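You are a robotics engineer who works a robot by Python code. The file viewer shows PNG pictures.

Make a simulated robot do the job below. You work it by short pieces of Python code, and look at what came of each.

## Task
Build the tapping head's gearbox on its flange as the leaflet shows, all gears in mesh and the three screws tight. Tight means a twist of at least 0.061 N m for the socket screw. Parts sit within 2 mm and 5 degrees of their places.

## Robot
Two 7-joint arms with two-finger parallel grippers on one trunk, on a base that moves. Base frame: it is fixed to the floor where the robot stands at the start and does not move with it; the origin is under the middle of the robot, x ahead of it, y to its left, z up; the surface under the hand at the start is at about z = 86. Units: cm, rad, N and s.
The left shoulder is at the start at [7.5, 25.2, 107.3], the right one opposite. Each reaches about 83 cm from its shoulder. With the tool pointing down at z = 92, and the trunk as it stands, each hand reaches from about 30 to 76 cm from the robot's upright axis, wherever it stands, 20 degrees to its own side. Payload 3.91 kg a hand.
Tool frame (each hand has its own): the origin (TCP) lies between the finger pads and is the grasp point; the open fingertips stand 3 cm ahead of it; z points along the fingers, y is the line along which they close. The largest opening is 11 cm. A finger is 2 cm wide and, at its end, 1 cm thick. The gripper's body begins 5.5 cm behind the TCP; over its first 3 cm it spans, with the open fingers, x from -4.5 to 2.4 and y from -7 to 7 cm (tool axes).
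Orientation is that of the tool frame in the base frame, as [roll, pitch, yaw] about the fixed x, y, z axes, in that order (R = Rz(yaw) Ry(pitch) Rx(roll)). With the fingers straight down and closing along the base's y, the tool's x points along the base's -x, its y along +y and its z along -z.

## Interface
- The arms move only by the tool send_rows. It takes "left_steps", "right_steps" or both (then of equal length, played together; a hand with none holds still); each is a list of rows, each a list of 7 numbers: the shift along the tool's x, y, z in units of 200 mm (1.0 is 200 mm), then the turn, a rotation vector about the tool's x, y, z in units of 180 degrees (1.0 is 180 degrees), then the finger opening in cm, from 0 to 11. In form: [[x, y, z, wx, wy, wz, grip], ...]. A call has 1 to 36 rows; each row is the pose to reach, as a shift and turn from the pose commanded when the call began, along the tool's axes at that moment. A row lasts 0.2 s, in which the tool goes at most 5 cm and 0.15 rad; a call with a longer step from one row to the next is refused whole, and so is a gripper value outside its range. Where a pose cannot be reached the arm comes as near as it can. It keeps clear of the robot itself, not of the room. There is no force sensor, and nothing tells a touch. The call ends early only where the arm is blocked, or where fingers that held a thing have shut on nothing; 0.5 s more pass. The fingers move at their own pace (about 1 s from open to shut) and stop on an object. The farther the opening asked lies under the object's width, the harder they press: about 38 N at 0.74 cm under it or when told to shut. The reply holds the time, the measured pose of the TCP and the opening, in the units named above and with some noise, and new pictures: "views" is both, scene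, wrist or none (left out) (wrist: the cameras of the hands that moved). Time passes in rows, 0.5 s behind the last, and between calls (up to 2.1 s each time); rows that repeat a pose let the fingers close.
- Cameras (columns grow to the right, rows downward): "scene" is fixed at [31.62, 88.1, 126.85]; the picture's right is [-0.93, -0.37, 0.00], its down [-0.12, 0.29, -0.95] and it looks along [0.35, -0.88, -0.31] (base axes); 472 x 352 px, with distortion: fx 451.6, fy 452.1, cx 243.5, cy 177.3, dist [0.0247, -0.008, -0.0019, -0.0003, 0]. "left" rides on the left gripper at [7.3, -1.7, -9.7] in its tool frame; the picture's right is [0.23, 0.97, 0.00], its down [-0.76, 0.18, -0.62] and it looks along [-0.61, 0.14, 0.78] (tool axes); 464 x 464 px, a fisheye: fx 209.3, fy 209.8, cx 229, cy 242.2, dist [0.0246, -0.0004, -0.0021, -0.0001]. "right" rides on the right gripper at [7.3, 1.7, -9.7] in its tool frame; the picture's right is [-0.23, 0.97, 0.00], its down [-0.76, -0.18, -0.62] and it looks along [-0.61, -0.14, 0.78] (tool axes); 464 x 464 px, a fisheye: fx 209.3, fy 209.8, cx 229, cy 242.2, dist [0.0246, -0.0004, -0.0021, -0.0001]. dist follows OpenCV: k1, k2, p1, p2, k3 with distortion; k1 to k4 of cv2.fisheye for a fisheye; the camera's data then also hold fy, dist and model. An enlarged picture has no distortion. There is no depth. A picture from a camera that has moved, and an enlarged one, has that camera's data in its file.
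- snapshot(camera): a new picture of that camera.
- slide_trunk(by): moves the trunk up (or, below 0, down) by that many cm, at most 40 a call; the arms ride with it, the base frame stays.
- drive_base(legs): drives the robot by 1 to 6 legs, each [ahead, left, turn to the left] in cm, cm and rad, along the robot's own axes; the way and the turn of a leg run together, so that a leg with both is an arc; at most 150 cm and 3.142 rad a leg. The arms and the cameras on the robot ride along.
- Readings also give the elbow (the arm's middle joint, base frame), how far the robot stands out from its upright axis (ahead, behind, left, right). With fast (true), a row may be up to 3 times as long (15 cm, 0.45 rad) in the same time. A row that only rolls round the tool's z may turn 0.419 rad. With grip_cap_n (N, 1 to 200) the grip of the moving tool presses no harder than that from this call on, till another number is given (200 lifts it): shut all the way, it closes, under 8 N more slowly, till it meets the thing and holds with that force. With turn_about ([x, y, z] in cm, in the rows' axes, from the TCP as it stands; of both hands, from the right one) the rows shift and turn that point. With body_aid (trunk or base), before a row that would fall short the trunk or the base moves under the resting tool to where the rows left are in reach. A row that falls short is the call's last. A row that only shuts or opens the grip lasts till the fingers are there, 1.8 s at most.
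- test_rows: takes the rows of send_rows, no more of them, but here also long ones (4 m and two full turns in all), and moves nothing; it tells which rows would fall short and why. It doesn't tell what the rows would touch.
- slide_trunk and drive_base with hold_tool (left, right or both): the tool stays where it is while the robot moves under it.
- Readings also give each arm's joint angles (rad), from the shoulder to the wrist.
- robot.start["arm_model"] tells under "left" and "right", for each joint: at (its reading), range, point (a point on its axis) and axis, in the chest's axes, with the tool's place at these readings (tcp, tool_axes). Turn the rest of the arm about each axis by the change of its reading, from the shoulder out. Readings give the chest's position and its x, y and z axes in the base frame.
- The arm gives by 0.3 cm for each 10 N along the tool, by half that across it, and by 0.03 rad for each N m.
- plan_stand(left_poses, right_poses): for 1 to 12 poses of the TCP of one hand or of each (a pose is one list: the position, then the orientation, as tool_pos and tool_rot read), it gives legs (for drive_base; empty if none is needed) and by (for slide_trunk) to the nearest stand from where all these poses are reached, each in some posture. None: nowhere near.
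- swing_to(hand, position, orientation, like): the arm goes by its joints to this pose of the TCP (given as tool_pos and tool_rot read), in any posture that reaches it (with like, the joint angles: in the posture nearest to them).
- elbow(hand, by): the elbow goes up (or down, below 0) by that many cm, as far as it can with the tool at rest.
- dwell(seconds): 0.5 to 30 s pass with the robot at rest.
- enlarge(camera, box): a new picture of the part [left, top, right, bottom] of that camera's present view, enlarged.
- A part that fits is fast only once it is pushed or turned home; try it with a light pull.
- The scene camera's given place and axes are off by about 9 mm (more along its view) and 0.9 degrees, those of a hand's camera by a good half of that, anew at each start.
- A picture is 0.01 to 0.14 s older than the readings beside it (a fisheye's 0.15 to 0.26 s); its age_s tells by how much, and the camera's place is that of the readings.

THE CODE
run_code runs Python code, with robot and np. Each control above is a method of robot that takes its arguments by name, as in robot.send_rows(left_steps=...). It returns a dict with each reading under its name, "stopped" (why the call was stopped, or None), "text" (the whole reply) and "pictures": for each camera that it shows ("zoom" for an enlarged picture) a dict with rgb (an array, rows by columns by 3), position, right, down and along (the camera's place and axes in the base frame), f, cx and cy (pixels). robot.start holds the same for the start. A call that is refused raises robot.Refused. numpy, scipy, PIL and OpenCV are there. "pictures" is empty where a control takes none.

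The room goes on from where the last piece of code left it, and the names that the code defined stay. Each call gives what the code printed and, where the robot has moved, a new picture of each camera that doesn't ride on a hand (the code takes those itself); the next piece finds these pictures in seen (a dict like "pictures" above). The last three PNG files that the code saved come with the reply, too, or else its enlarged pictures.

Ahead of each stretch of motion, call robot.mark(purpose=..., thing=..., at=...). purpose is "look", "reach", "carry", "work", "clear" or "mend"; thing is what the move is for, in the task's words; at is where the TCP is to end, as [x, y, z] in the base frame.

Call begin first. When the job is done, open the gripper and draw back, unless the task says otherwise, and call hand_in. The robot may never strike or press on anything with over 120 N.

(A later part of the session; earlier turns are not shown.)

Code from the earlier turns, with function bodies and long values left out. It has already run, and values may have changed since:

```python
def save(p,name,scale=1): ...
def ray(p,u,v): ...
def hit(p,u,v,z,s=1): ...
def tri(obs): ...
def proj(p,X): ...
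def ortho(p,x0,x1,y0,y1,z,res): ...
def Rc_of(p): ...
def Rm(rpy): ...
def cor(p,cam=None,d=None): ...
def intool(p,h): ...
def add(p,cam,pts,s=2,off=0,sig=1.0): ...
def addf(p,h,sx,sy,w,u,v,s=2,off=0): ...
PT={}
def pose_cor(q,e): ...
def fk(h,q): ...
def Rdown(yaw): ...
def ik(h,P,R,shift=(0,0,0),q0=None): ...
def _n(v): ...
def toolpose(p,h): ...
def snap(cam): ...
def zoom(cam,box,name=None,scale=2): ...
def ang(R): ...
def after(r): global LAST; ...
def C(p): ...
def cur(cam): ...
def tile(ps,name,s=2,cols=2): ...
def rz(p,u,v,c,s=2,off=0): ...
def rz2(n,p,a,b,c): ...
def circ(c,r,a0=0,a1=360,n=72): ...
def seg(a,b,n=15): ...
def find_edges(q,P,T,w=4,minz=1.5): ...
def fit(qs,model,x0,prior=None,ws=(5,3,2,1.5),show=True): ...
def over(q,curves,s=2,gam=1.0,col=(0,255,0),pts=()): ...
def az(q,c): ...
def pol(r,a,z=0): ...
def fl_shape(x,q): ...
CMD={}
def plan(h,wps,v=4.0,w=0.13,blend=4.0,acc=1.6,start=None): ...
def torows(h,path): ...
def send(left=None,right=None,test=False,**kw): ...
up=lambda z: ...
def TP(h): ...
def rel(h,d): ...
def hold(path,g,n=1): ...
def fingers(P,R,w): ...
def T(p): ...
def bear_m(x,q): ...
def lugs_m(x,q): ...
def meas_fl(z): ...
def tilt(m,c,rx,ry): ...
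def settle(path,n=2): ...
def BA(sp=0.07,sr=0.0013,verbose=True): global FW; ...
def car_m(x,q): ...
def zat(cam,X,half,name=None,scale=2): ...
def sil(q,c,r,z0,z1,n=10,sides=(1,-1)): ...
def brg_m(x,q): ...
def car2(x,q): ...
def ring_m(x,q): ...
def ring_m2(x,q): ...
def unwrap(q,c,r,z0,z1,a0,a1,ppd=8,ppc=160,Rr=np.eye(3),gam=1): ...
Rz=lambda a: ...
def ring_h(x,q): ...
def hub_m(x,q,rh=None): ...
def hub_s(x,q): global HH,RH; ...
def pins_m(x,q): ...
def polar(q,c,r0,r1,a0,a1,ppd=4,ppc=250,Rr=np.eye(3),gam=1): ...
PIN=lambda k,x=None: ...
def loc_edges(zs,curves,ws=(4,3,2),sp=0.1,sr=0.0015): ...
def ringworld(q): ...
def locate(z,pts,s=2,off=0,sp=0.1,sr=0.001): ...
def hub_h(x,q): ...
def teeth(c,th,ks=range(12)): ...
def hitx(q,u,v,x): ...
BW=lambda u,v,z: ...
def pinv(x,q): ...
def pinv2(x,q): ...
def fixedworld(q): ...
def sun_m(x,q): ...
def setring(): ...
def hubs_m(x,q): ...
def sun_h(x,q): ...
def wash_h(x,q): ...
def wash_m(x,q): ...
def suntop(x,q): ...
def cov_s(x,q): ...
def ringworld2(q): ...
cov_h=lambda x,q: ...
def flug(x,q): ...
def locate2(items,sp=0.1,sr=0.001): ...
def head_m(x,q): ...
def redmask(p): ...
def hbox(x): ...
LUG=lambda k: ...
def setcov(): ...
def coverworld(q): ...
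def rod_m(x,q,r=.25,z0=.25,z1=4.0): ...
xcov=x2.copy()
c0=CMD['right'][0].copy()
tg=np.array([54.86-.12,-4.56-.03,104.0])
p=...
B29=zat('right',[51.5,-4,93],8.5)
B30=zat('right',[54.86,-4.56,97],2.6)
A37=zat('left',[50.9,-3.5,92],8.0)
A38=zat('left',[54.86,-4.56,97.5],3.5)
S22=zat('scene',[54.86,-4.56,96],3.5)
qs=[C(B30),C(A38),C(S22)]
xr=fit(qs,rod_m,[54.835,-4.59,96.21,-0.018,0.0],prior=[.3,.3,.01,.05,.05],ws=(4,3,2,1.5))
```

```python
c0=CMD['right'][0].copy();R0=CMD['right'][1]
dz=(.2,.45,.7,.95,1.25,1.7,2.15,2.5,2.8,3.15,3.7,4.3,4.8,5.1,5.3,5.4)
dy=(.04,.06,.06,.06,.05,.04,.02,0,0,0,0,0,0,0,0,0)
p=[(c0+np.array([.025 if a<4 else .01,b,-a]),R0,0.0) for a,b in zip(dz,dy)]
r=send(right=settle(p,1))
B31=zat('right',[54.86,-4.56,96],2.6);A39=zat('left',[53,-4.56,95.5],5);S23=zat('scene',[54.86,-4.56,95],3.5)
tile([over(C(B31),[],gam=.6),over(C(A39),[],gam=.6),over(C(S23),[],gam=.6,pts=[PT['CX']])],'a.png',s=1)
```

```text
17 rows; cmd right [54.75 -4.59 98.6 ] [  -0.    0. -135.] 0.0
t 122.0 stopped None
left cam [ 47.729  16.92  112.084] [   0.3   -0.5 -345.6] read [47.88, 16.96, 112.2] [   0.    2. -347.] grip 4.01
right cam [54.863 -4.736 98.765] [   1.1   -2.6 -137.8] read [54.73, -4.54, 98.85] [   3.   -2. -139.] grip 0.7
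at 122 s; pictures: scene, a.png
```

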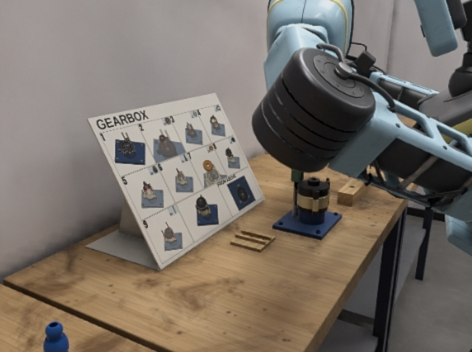

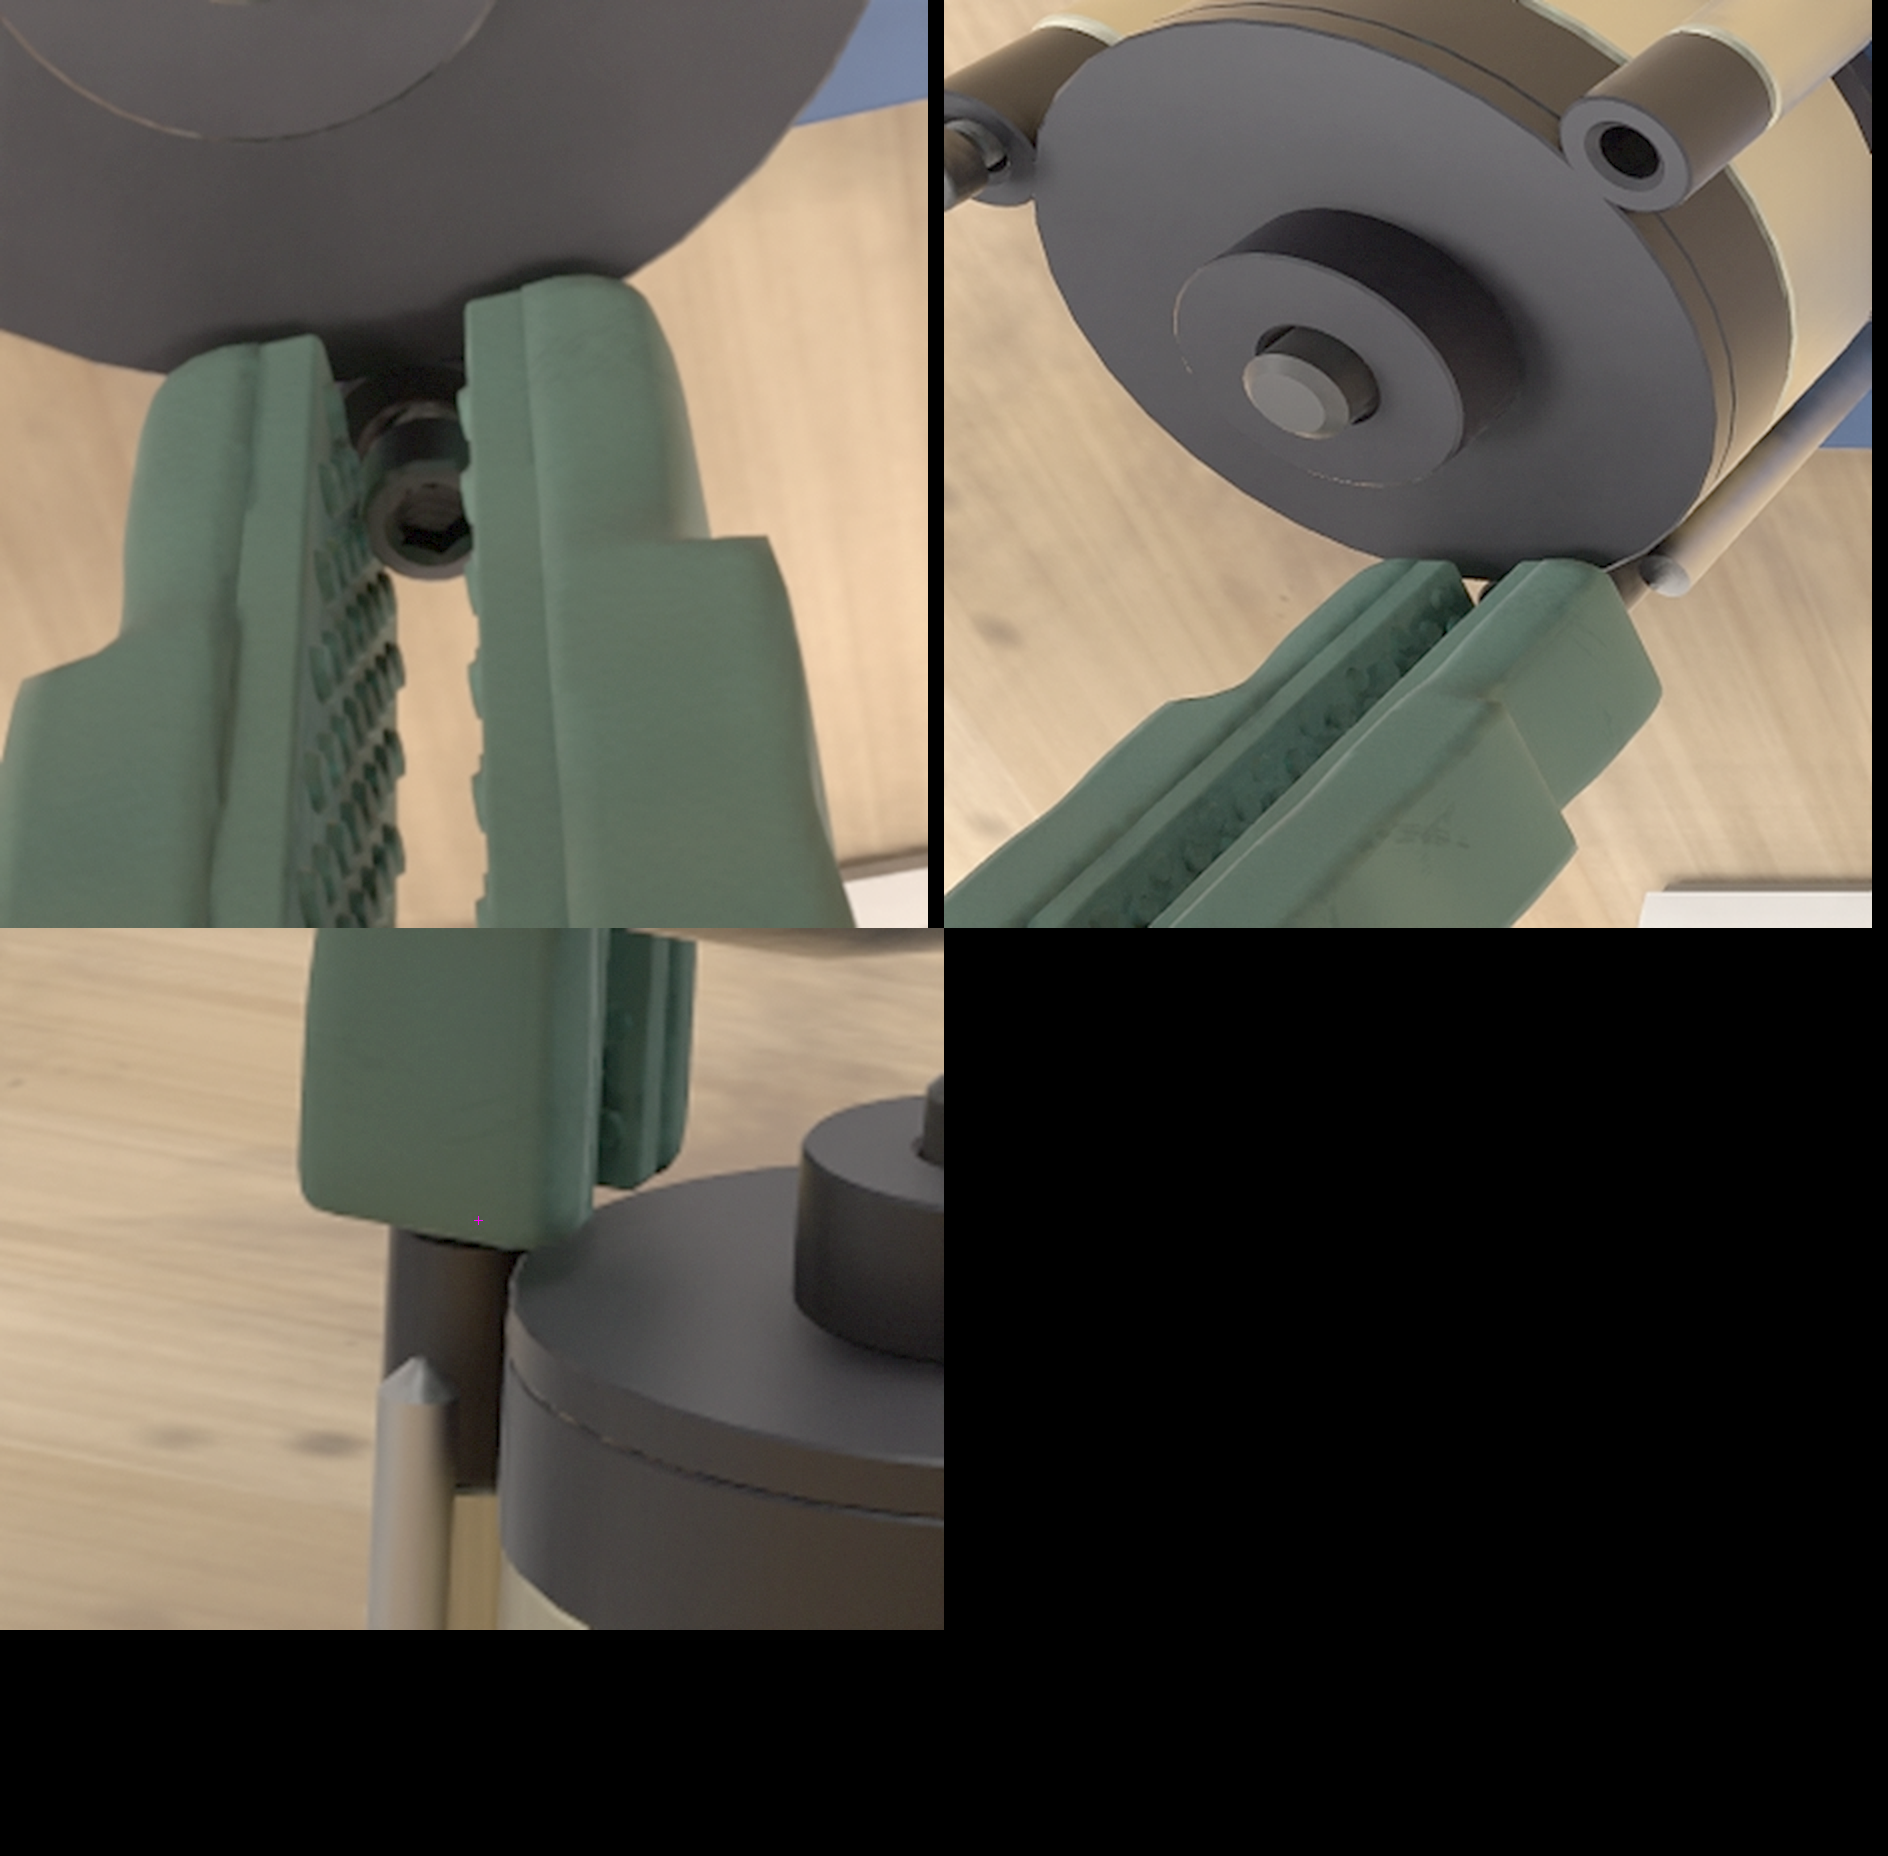

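```python
c0=CMD['right'][0].copy();R0=CMD['right'][1]
robot.mark(purpose='clear',thing='second screw',at=(c0+up(2.5)).tolist())
r=send(right=[(c0,R0,1.9)])
tg=np.array([PT['s3'][0]-.05,PT['s3'][1]+.0,95.8])
robot.mark(purpose='reach',thing='third screw',at=(tg-up(1.75)).tolist())
p=plan('right',[(c0+up(3.5),None,None,2.0),(tg+[1.0,4,5.5],None,None),(tg+up(2.5),None,None),(tg,None,None,1.5)])
r=send(right=settle(p,2))
B32=zat('right',PT['s3'],2.6);A40=zat('left',[50.9,-3.5,92],8.0);S24=zat('scene',[50.9,-4,94],5.6)
B33=zat('right',[42.6,-42.1,94],7)
P,R=TP('right')
tile([over(C(B32),fingers(P,R,1.9),gam=.6,pts=[PT['s3']]),over(C(B33),[],gam=.6),over(C(A40),[],gam=.6),over(C(S24),cov_h(xcov,C(S24)),gam=.6)],'a.png',s=1)
```

```text
1 rows; cmd right [54.75 -4.59 98.6 ] [  -0.    0. -135.] 1.9
t 122.6 stopped None
left cam [ 47.748  16.92  112.072] [   0.3   -0.4 -345.6] read [47.9, 16.96, 112.19] [   0.    2. -347.] grip 4.01
right cam [54.796 -4.556 98.7  ] [   2.4   -2.3 -135.4] read [54.8, -4.58, 98.67] [   1.   -2. -139.] grip 1.9
16 rows; cmd right [ 43.234 -36.722  95.8  ] [  -0.    0. -135.] 1.9
t 125.9 stopped None
left cam [ 47.739  16.911 112.083] [   0.4   -0.5 -345.6] read [47.89, 16.96, 112.2] [   0.    2. -347.] grip 4.01
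right cam [ 43.333 -36.722  95.906] [   2.5   -3.3 -136.2] read [43.33, -36.62, 95.87] [   1.   -2. -139.] grip 1.9
at 126 s; pictures: scene, a.png
```

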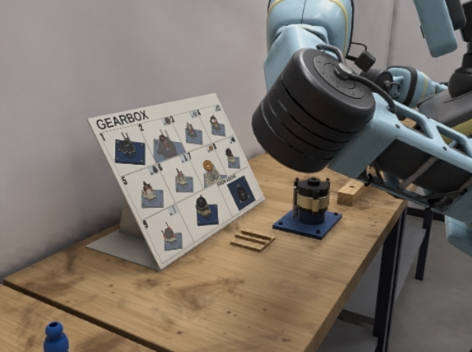

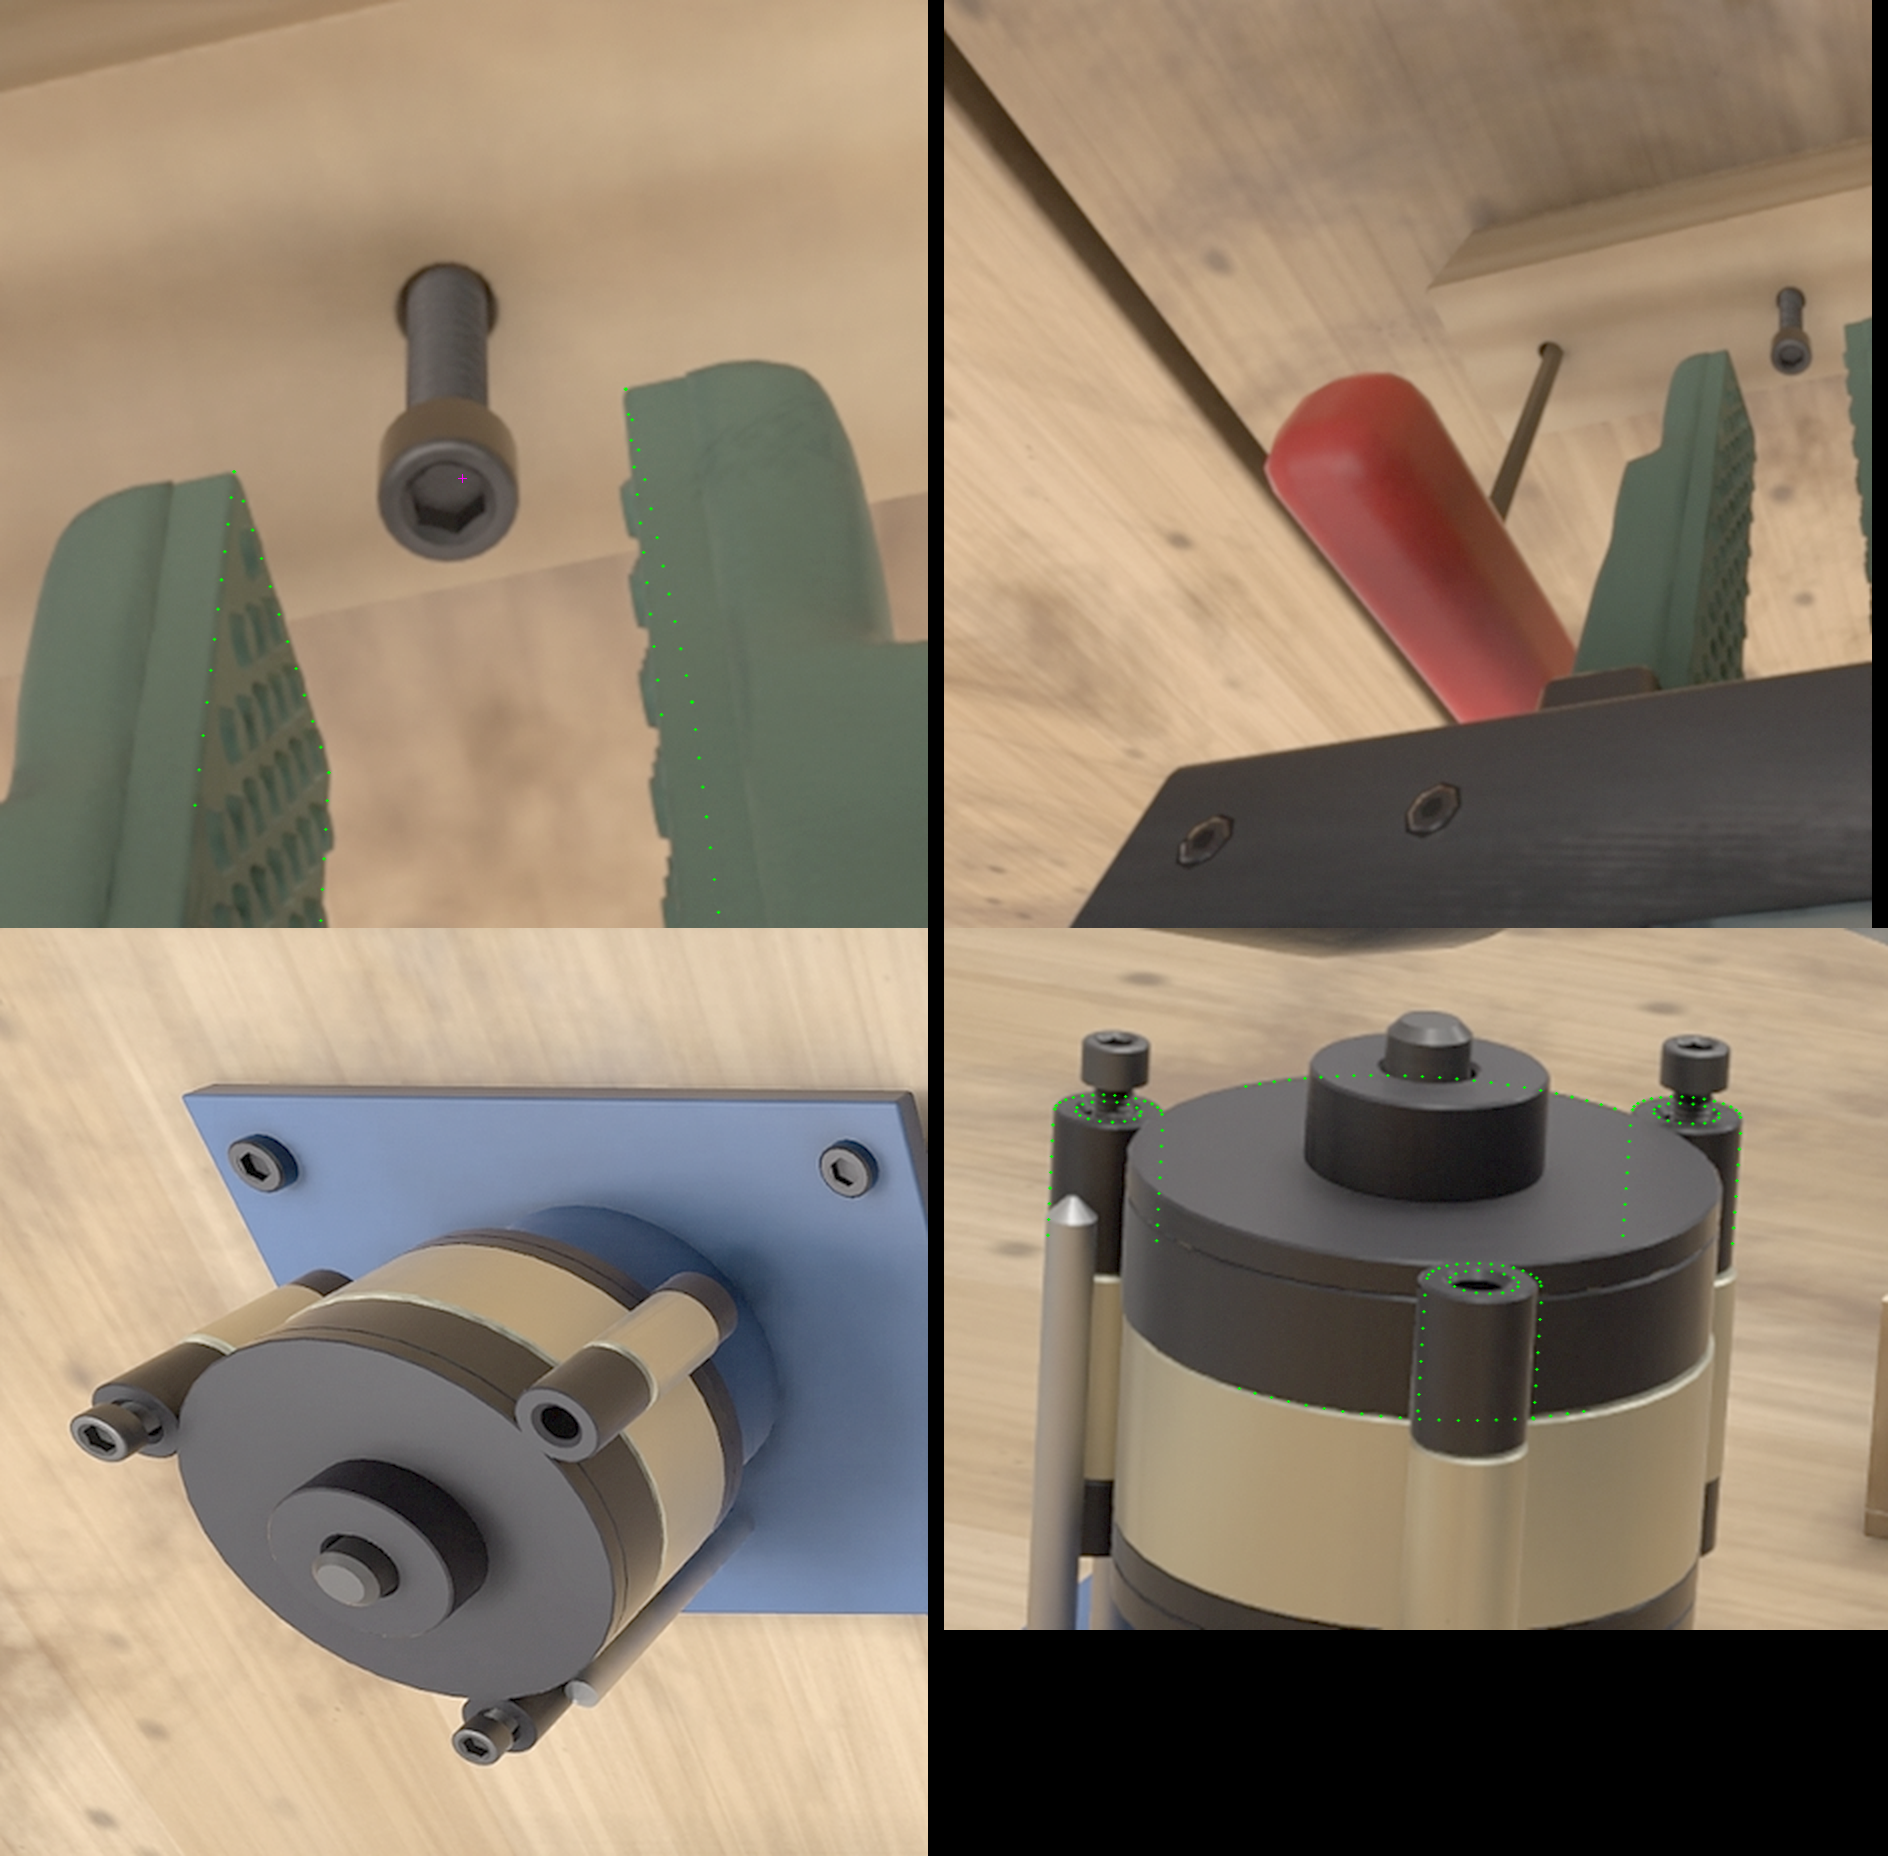

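```python
d=R.T@(hit(C(B32),449,500,91.78,2)-P);print(d)
x2=fit([C(S24)],cov_h,xcov+[.03,-.02,0,-.008,0,0],prior=[.04,.02,.02,.03,.002,.002],ws=(4,3,2,1.5));xcov=x2.copy();setcov();print([LUG(k) for k in range(3)])
c0=CMD['right'][0].copy();dw=R@np.array([d[0]*.7,d[1],0]);tg=c0+np.array([dw[0],dw[1],-1.75]);print(dw)
assert np.abs(dw).max()<.25
p=plan('right',[(tg,None,1.7)],v=1.0);p=hold(p,0.0,1)
r=send(right=p,grip_cap_n=15)
B34=zat('right',PT['s3']-up(.5),2.2);B35=zat('right',[42.6,-42.1,94],7)
tile([B34,B35],'a.png')
```

```text
[-0.058 -0.124  4.126]
fit [50.939 -4.037 95.405 -0.144  0.001  0.003] n 152 med px 0.33
[array([54.907, -4.612, 95.405]), array([49.453, -0.314, 95.405]), array([48.458, -7.186, 95.405])]
[ 0.023 -0.128 -0.   ]
4 rows; cmd right [ 43.257 -36.85   94.05 ] [  -0.    0. -135.] 0.0
t 127.8 stopped None
left cam [ 47.738  16.92  112.073] [   0.3   -0.4 -345.6] read [47.9, 16.96, 112.19] [   0.    2. -347.] grip 4.01
right cam [ 43.244 -36.735  94.108] [   2.2   -3.4 -136.4] read [43.23, -36.8, 94.09] [   1.   -2. -139.] grip 0.73
at 128 s; pictures: scene, a.png
```

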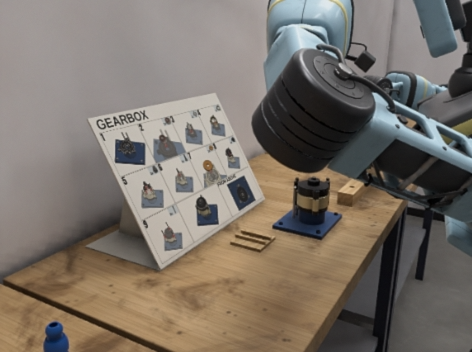

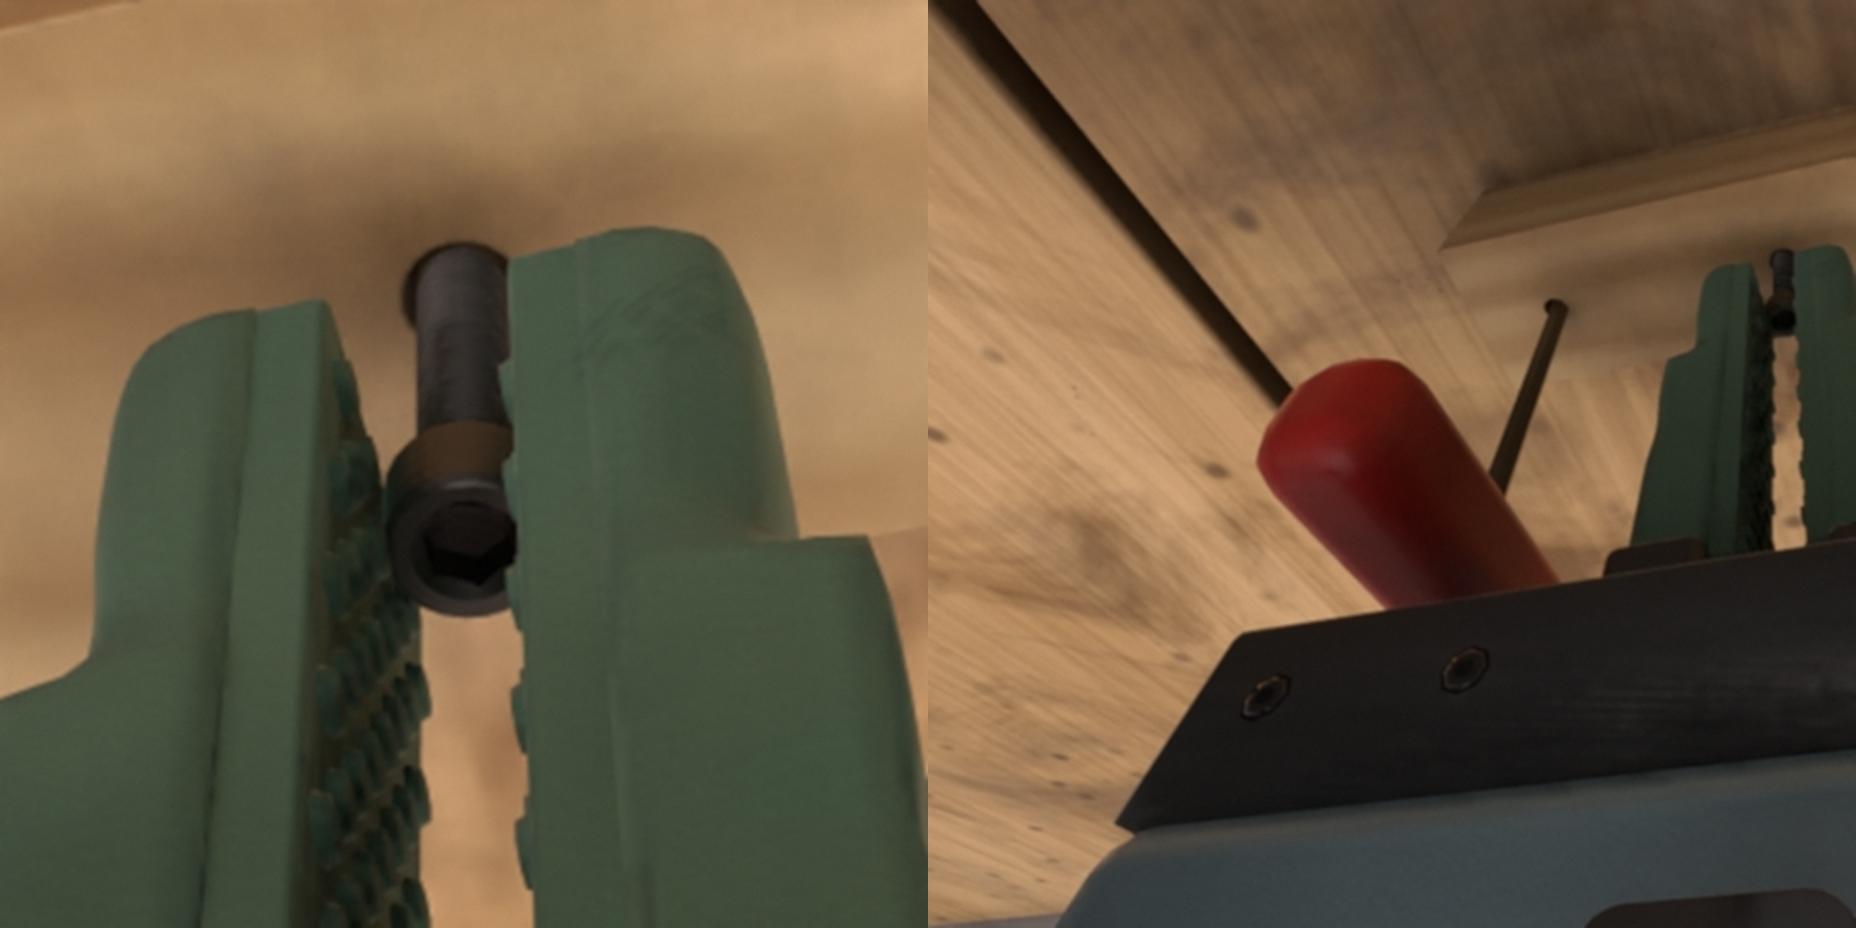

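```python
c0=CMD['right'][0].copy();tg=np.array([49.45-.10,-.31-.06,104.0])
robot.mark(purpose='carry',thing='third screw',at=[tg[0],tg[1],98.6])
p=plan('right',[(c0+up(4),None,None,1.8),(c0+up(9),None,None),(tg+[-1.8,-9,2.6],None,None),(tg+up(2.0),None,None),(tg,None,None,1.5)])
r=send(right=settle(p,2))
L=LUG(1)
B36=zat('right',[50.5,-3.5,93],8.5);B37=zat('right',L+up(1.6),2.6)
A41=zat('left',[50.9,-3.5,92],8.0);A42=zat('left',L+up(2),3.5);S25=zat('scene',L+up(.6),3.5)
tile([over(C(B36),[],gam=.6,pts=[PT[n] for n in('bMM','bMP','bPP','CX','CP','CM')]),over(C(B37),[],gam=.6,pts=[L])],'a.png',s=1)
tile([over(C(A41),[],gam=.6,pts=[PT[n] for n in('bMM','bMP','CX','CP','CM')]),over(C(A42),[],gam=.6,pts=[L])],'b.png',s=1)
tile([over(C(S25),[],gam=.6,pts=[L])],'c.png',s=1)
```

```text
18 rows; cmd right [ 49.35  -0.37 104.  ] [  -0.    0. -135.] 0.0
t 131.5 stopped None
left cam [ 47.739  16.919 112.084] [   0.2   -0.5 -345.6] read [47.9, 16.96, 112.2] [   0.    2. -347.] grip 4.01
right cam [ 49.396  -0.282 104.067] [   1.7   -1.6 -136.6] read [49.46, -0.31, 104.03] [   1.   -2. -139.] grip 0.73
at 132 s; pictures: scene, a.png, b.png, c.png
```

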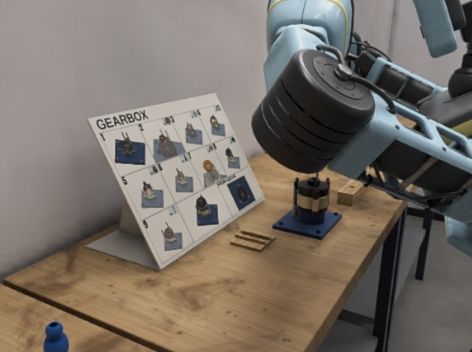

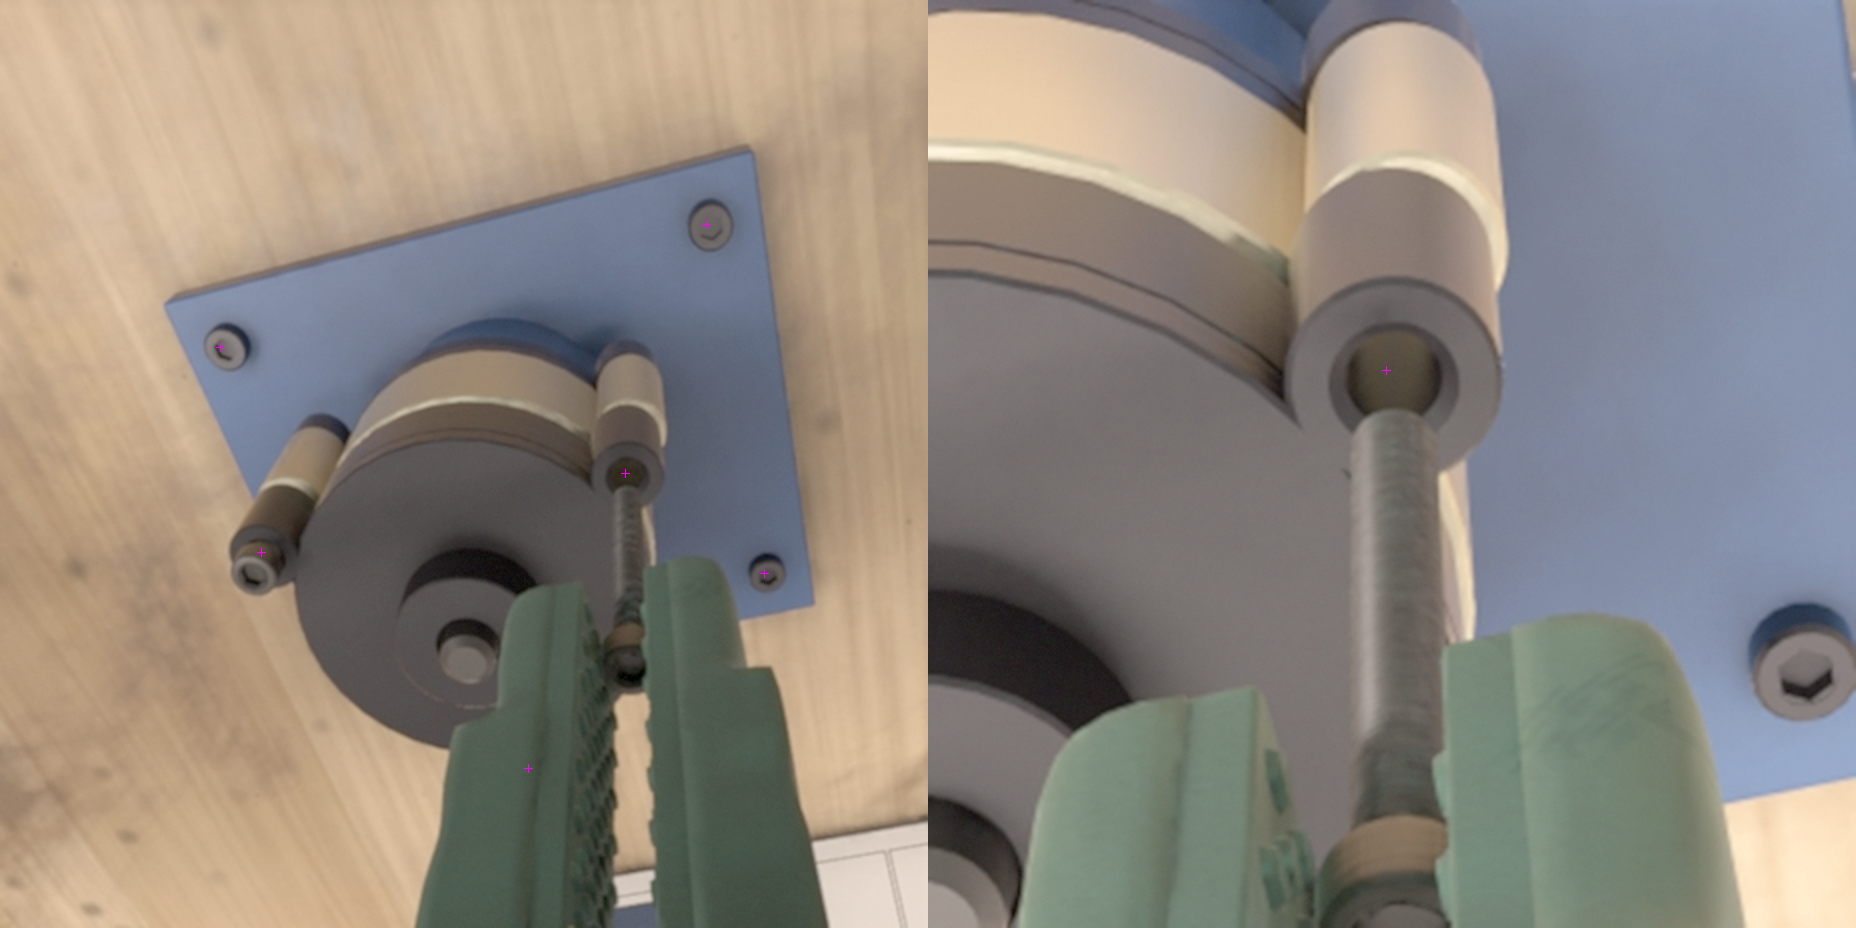

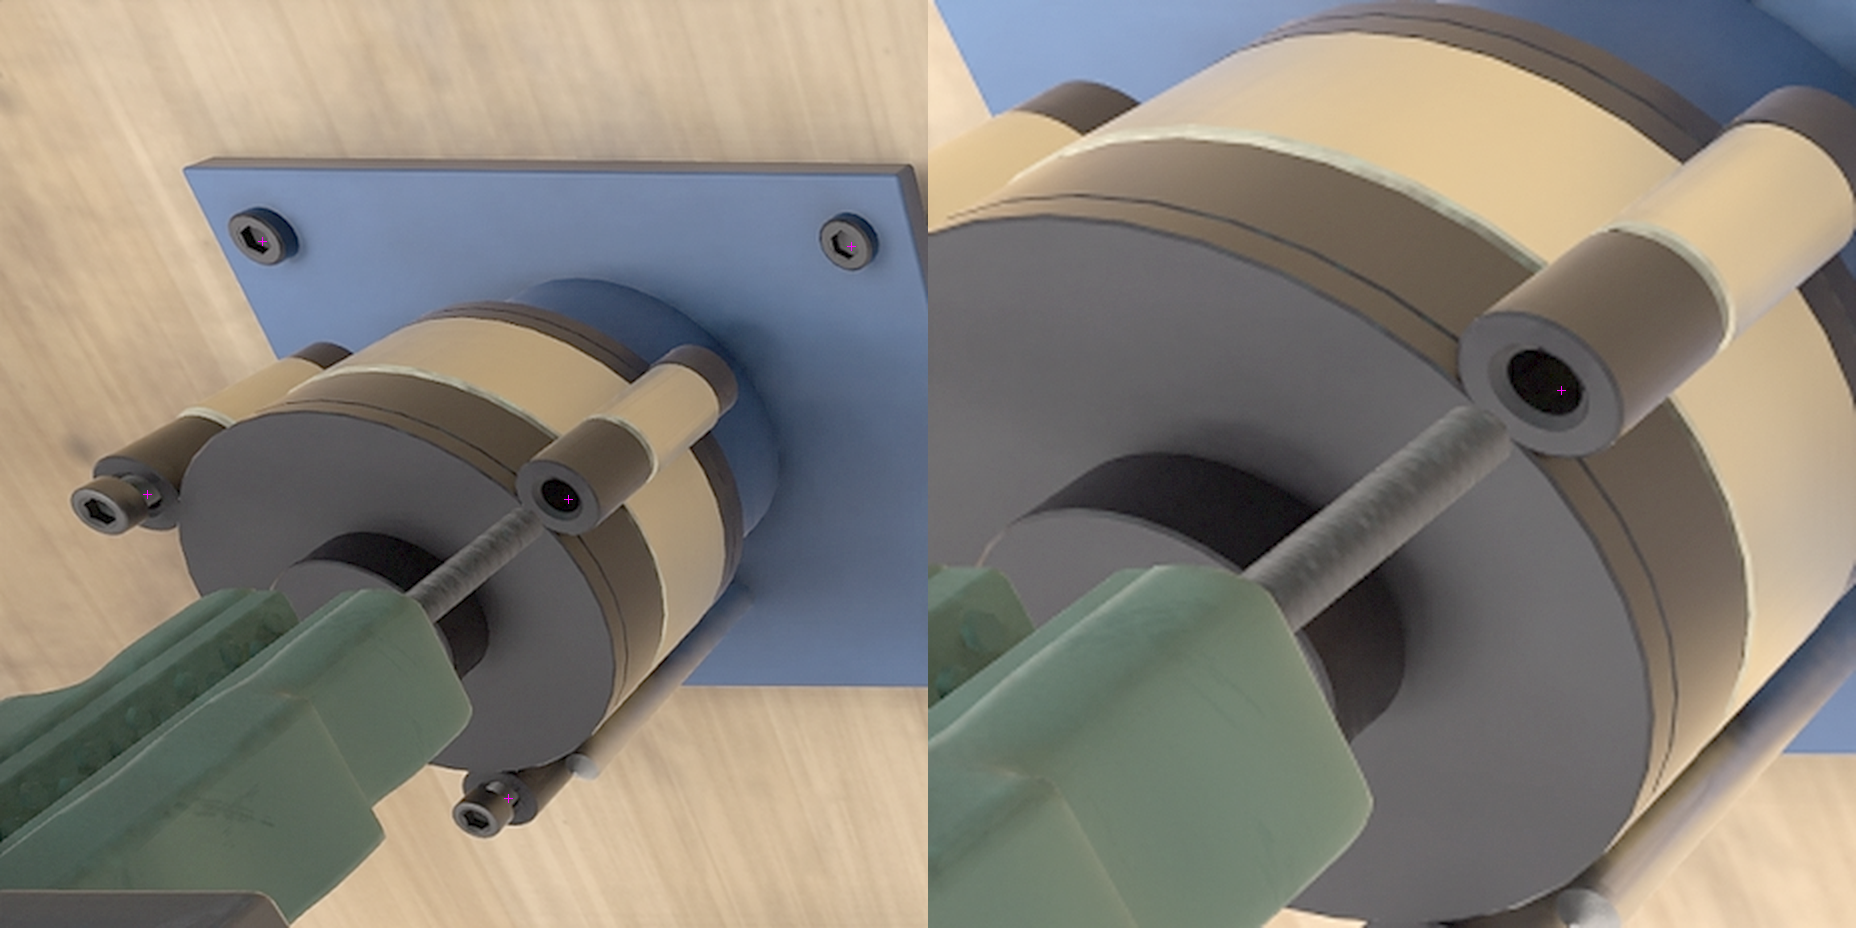

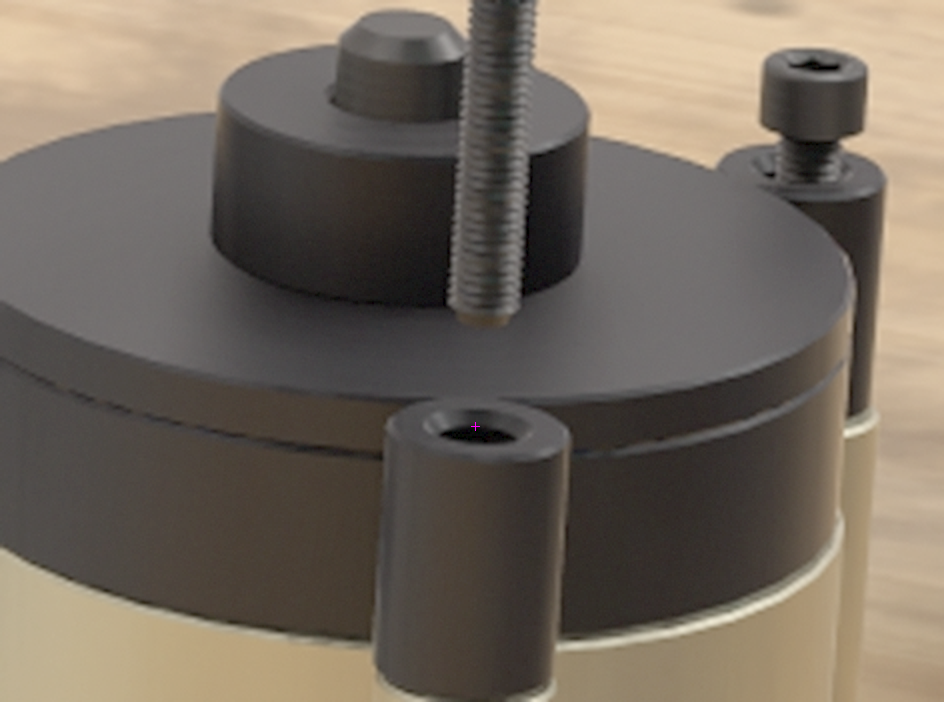

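```python
PT['CP']=hit(C(S25),477,427,95.405,2)*np.array([0,0,0])+LUG(1)+np.array([-.015,-.005,0])
locate2([(B36,'bMM',(225,349)),(B36,'bMP',(711,228)),(B37,'bPP',(1805-928,674)),(B37,'CP',(1394-928,380))])
locate2([(A41,'bMM',(256,238)),(A41,'bMP',(846,243)),(A42,'CP',(1539-928,385))])
qs=[C(B37),C(A42),C(S25)]
X0=tri([(qs[0],1394-928,445),(qs[1],1484-928,432),(qs[2],484,318)]) if False else None
xr=fit(qs,rod_m,[49.42,-.31,96.22,0,-0.005],prior=[.3,.3,.01,.05,.05],ws=(6,4,3,2,1.5))
tile([over(q,rod_m(xr,q)+[circ(xr[:3],.19,0,360,16),circ(PT['CP'],.39,0,360,24),circ(PT['CP'],.63,0,360,24)],gam=.6) for q in qs],'a.png',s=1)
print(xr[:3]-PT['CP'],TP('right')[0])
```

```text
locate [-0.056 -0.025 -0.047] [-0.918  0.923 -0.128] [-0.8  0.3 -0.9 -0.2 -0.7 -0.5  0.8  0.2]
locate [ 0.075  0.095 -0.083] [-0.468  0.108  0.2  ] [-1.1  0.2 -1.   0.6  1.  -0.3]
fit [49.468 -0.365 96.22  -0.02  -0.009] n 121 med px 0.63
[ 0.03  -0.046  0.815] [ 49.331  -0.317 104.015]
at 132 s; pictures: a.png
```

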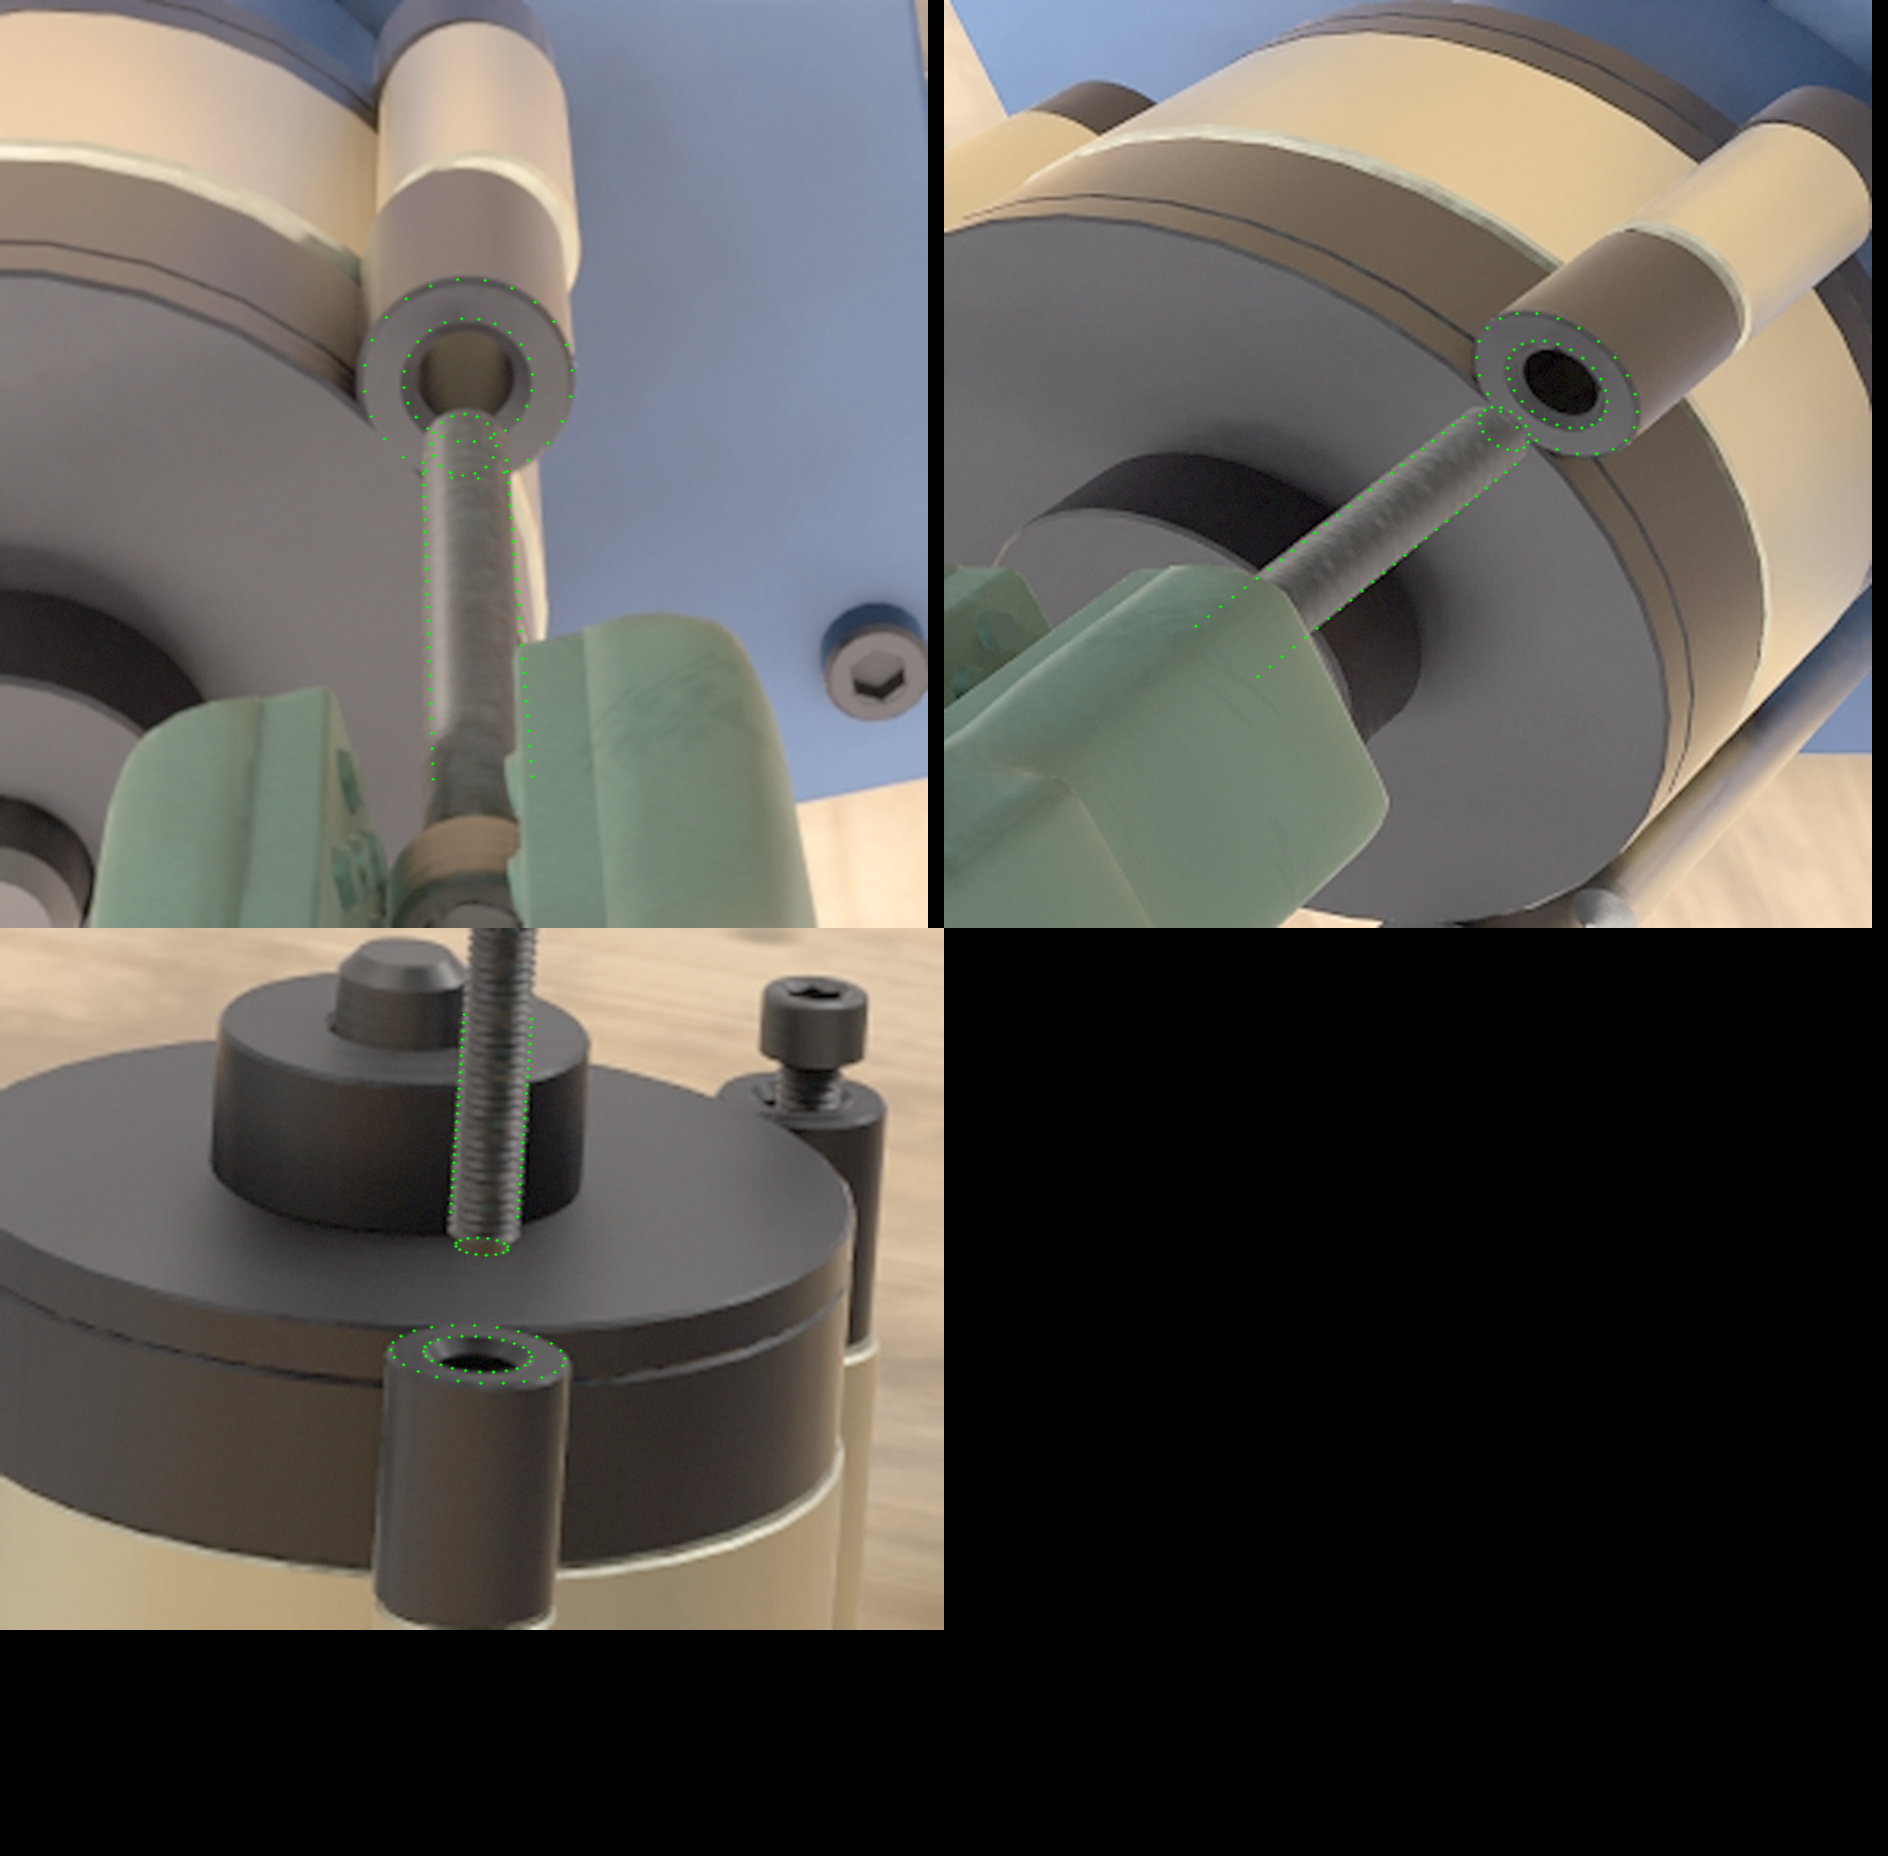

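```python
c0=CMD['right'][0].copy();R0=CMD['right'][1]
dz=(.2,.45,.7,.95,1.25,1.7,2.15,2.5,2.8,3.15,3.7,4.3,4.8,5.1,5.3,5.42)
dx=(-.01,-.01,-.01,-.01,0,0,.01,.02,.02,.02,0,-.02,-.03,-.04,-.04,-.04)
dy=(.02,.03,.03,.03,.03,.04,.04,.04,.04,.04,.03,.02,.01,.01,.01,.01)
p=[(c0+np.array([c,b,-a]),R0,0.0) for a,b,c in zip(dz,dy,dx)]
r=send(right=settle(p,1))
B38=zat('right',L+up(.6),2.6);A43=zat('left',[50.9,-3.5,95],5.5);S26=zat('scene',[50.9,-4,94],5.6)
tile([over(C(B38),[],gam=.6),over(C(A43),[],gam=.6),over(C(S26),[],gam=.6)],'a.png',s=1)
```

```text
17 rows; cmd right [49.31 -0.36 98.58] [  -0.    0. -135.] 0.0
t 135.0 stopped None
left cam [ 47.738  16.929 112.073] [   0.3   -0.4 -345.6] read [47.89, 16.97, 112.19] [   0.    2. -347.] grip 4.01
right cam [49.331 -0.389 98.664] [   3.7   -2.  -136.1] read [49.4, -0.31, 98.62] [   3.   -2. -139.] grip 0.73
at 135 s; pictures: scene, a.png
```

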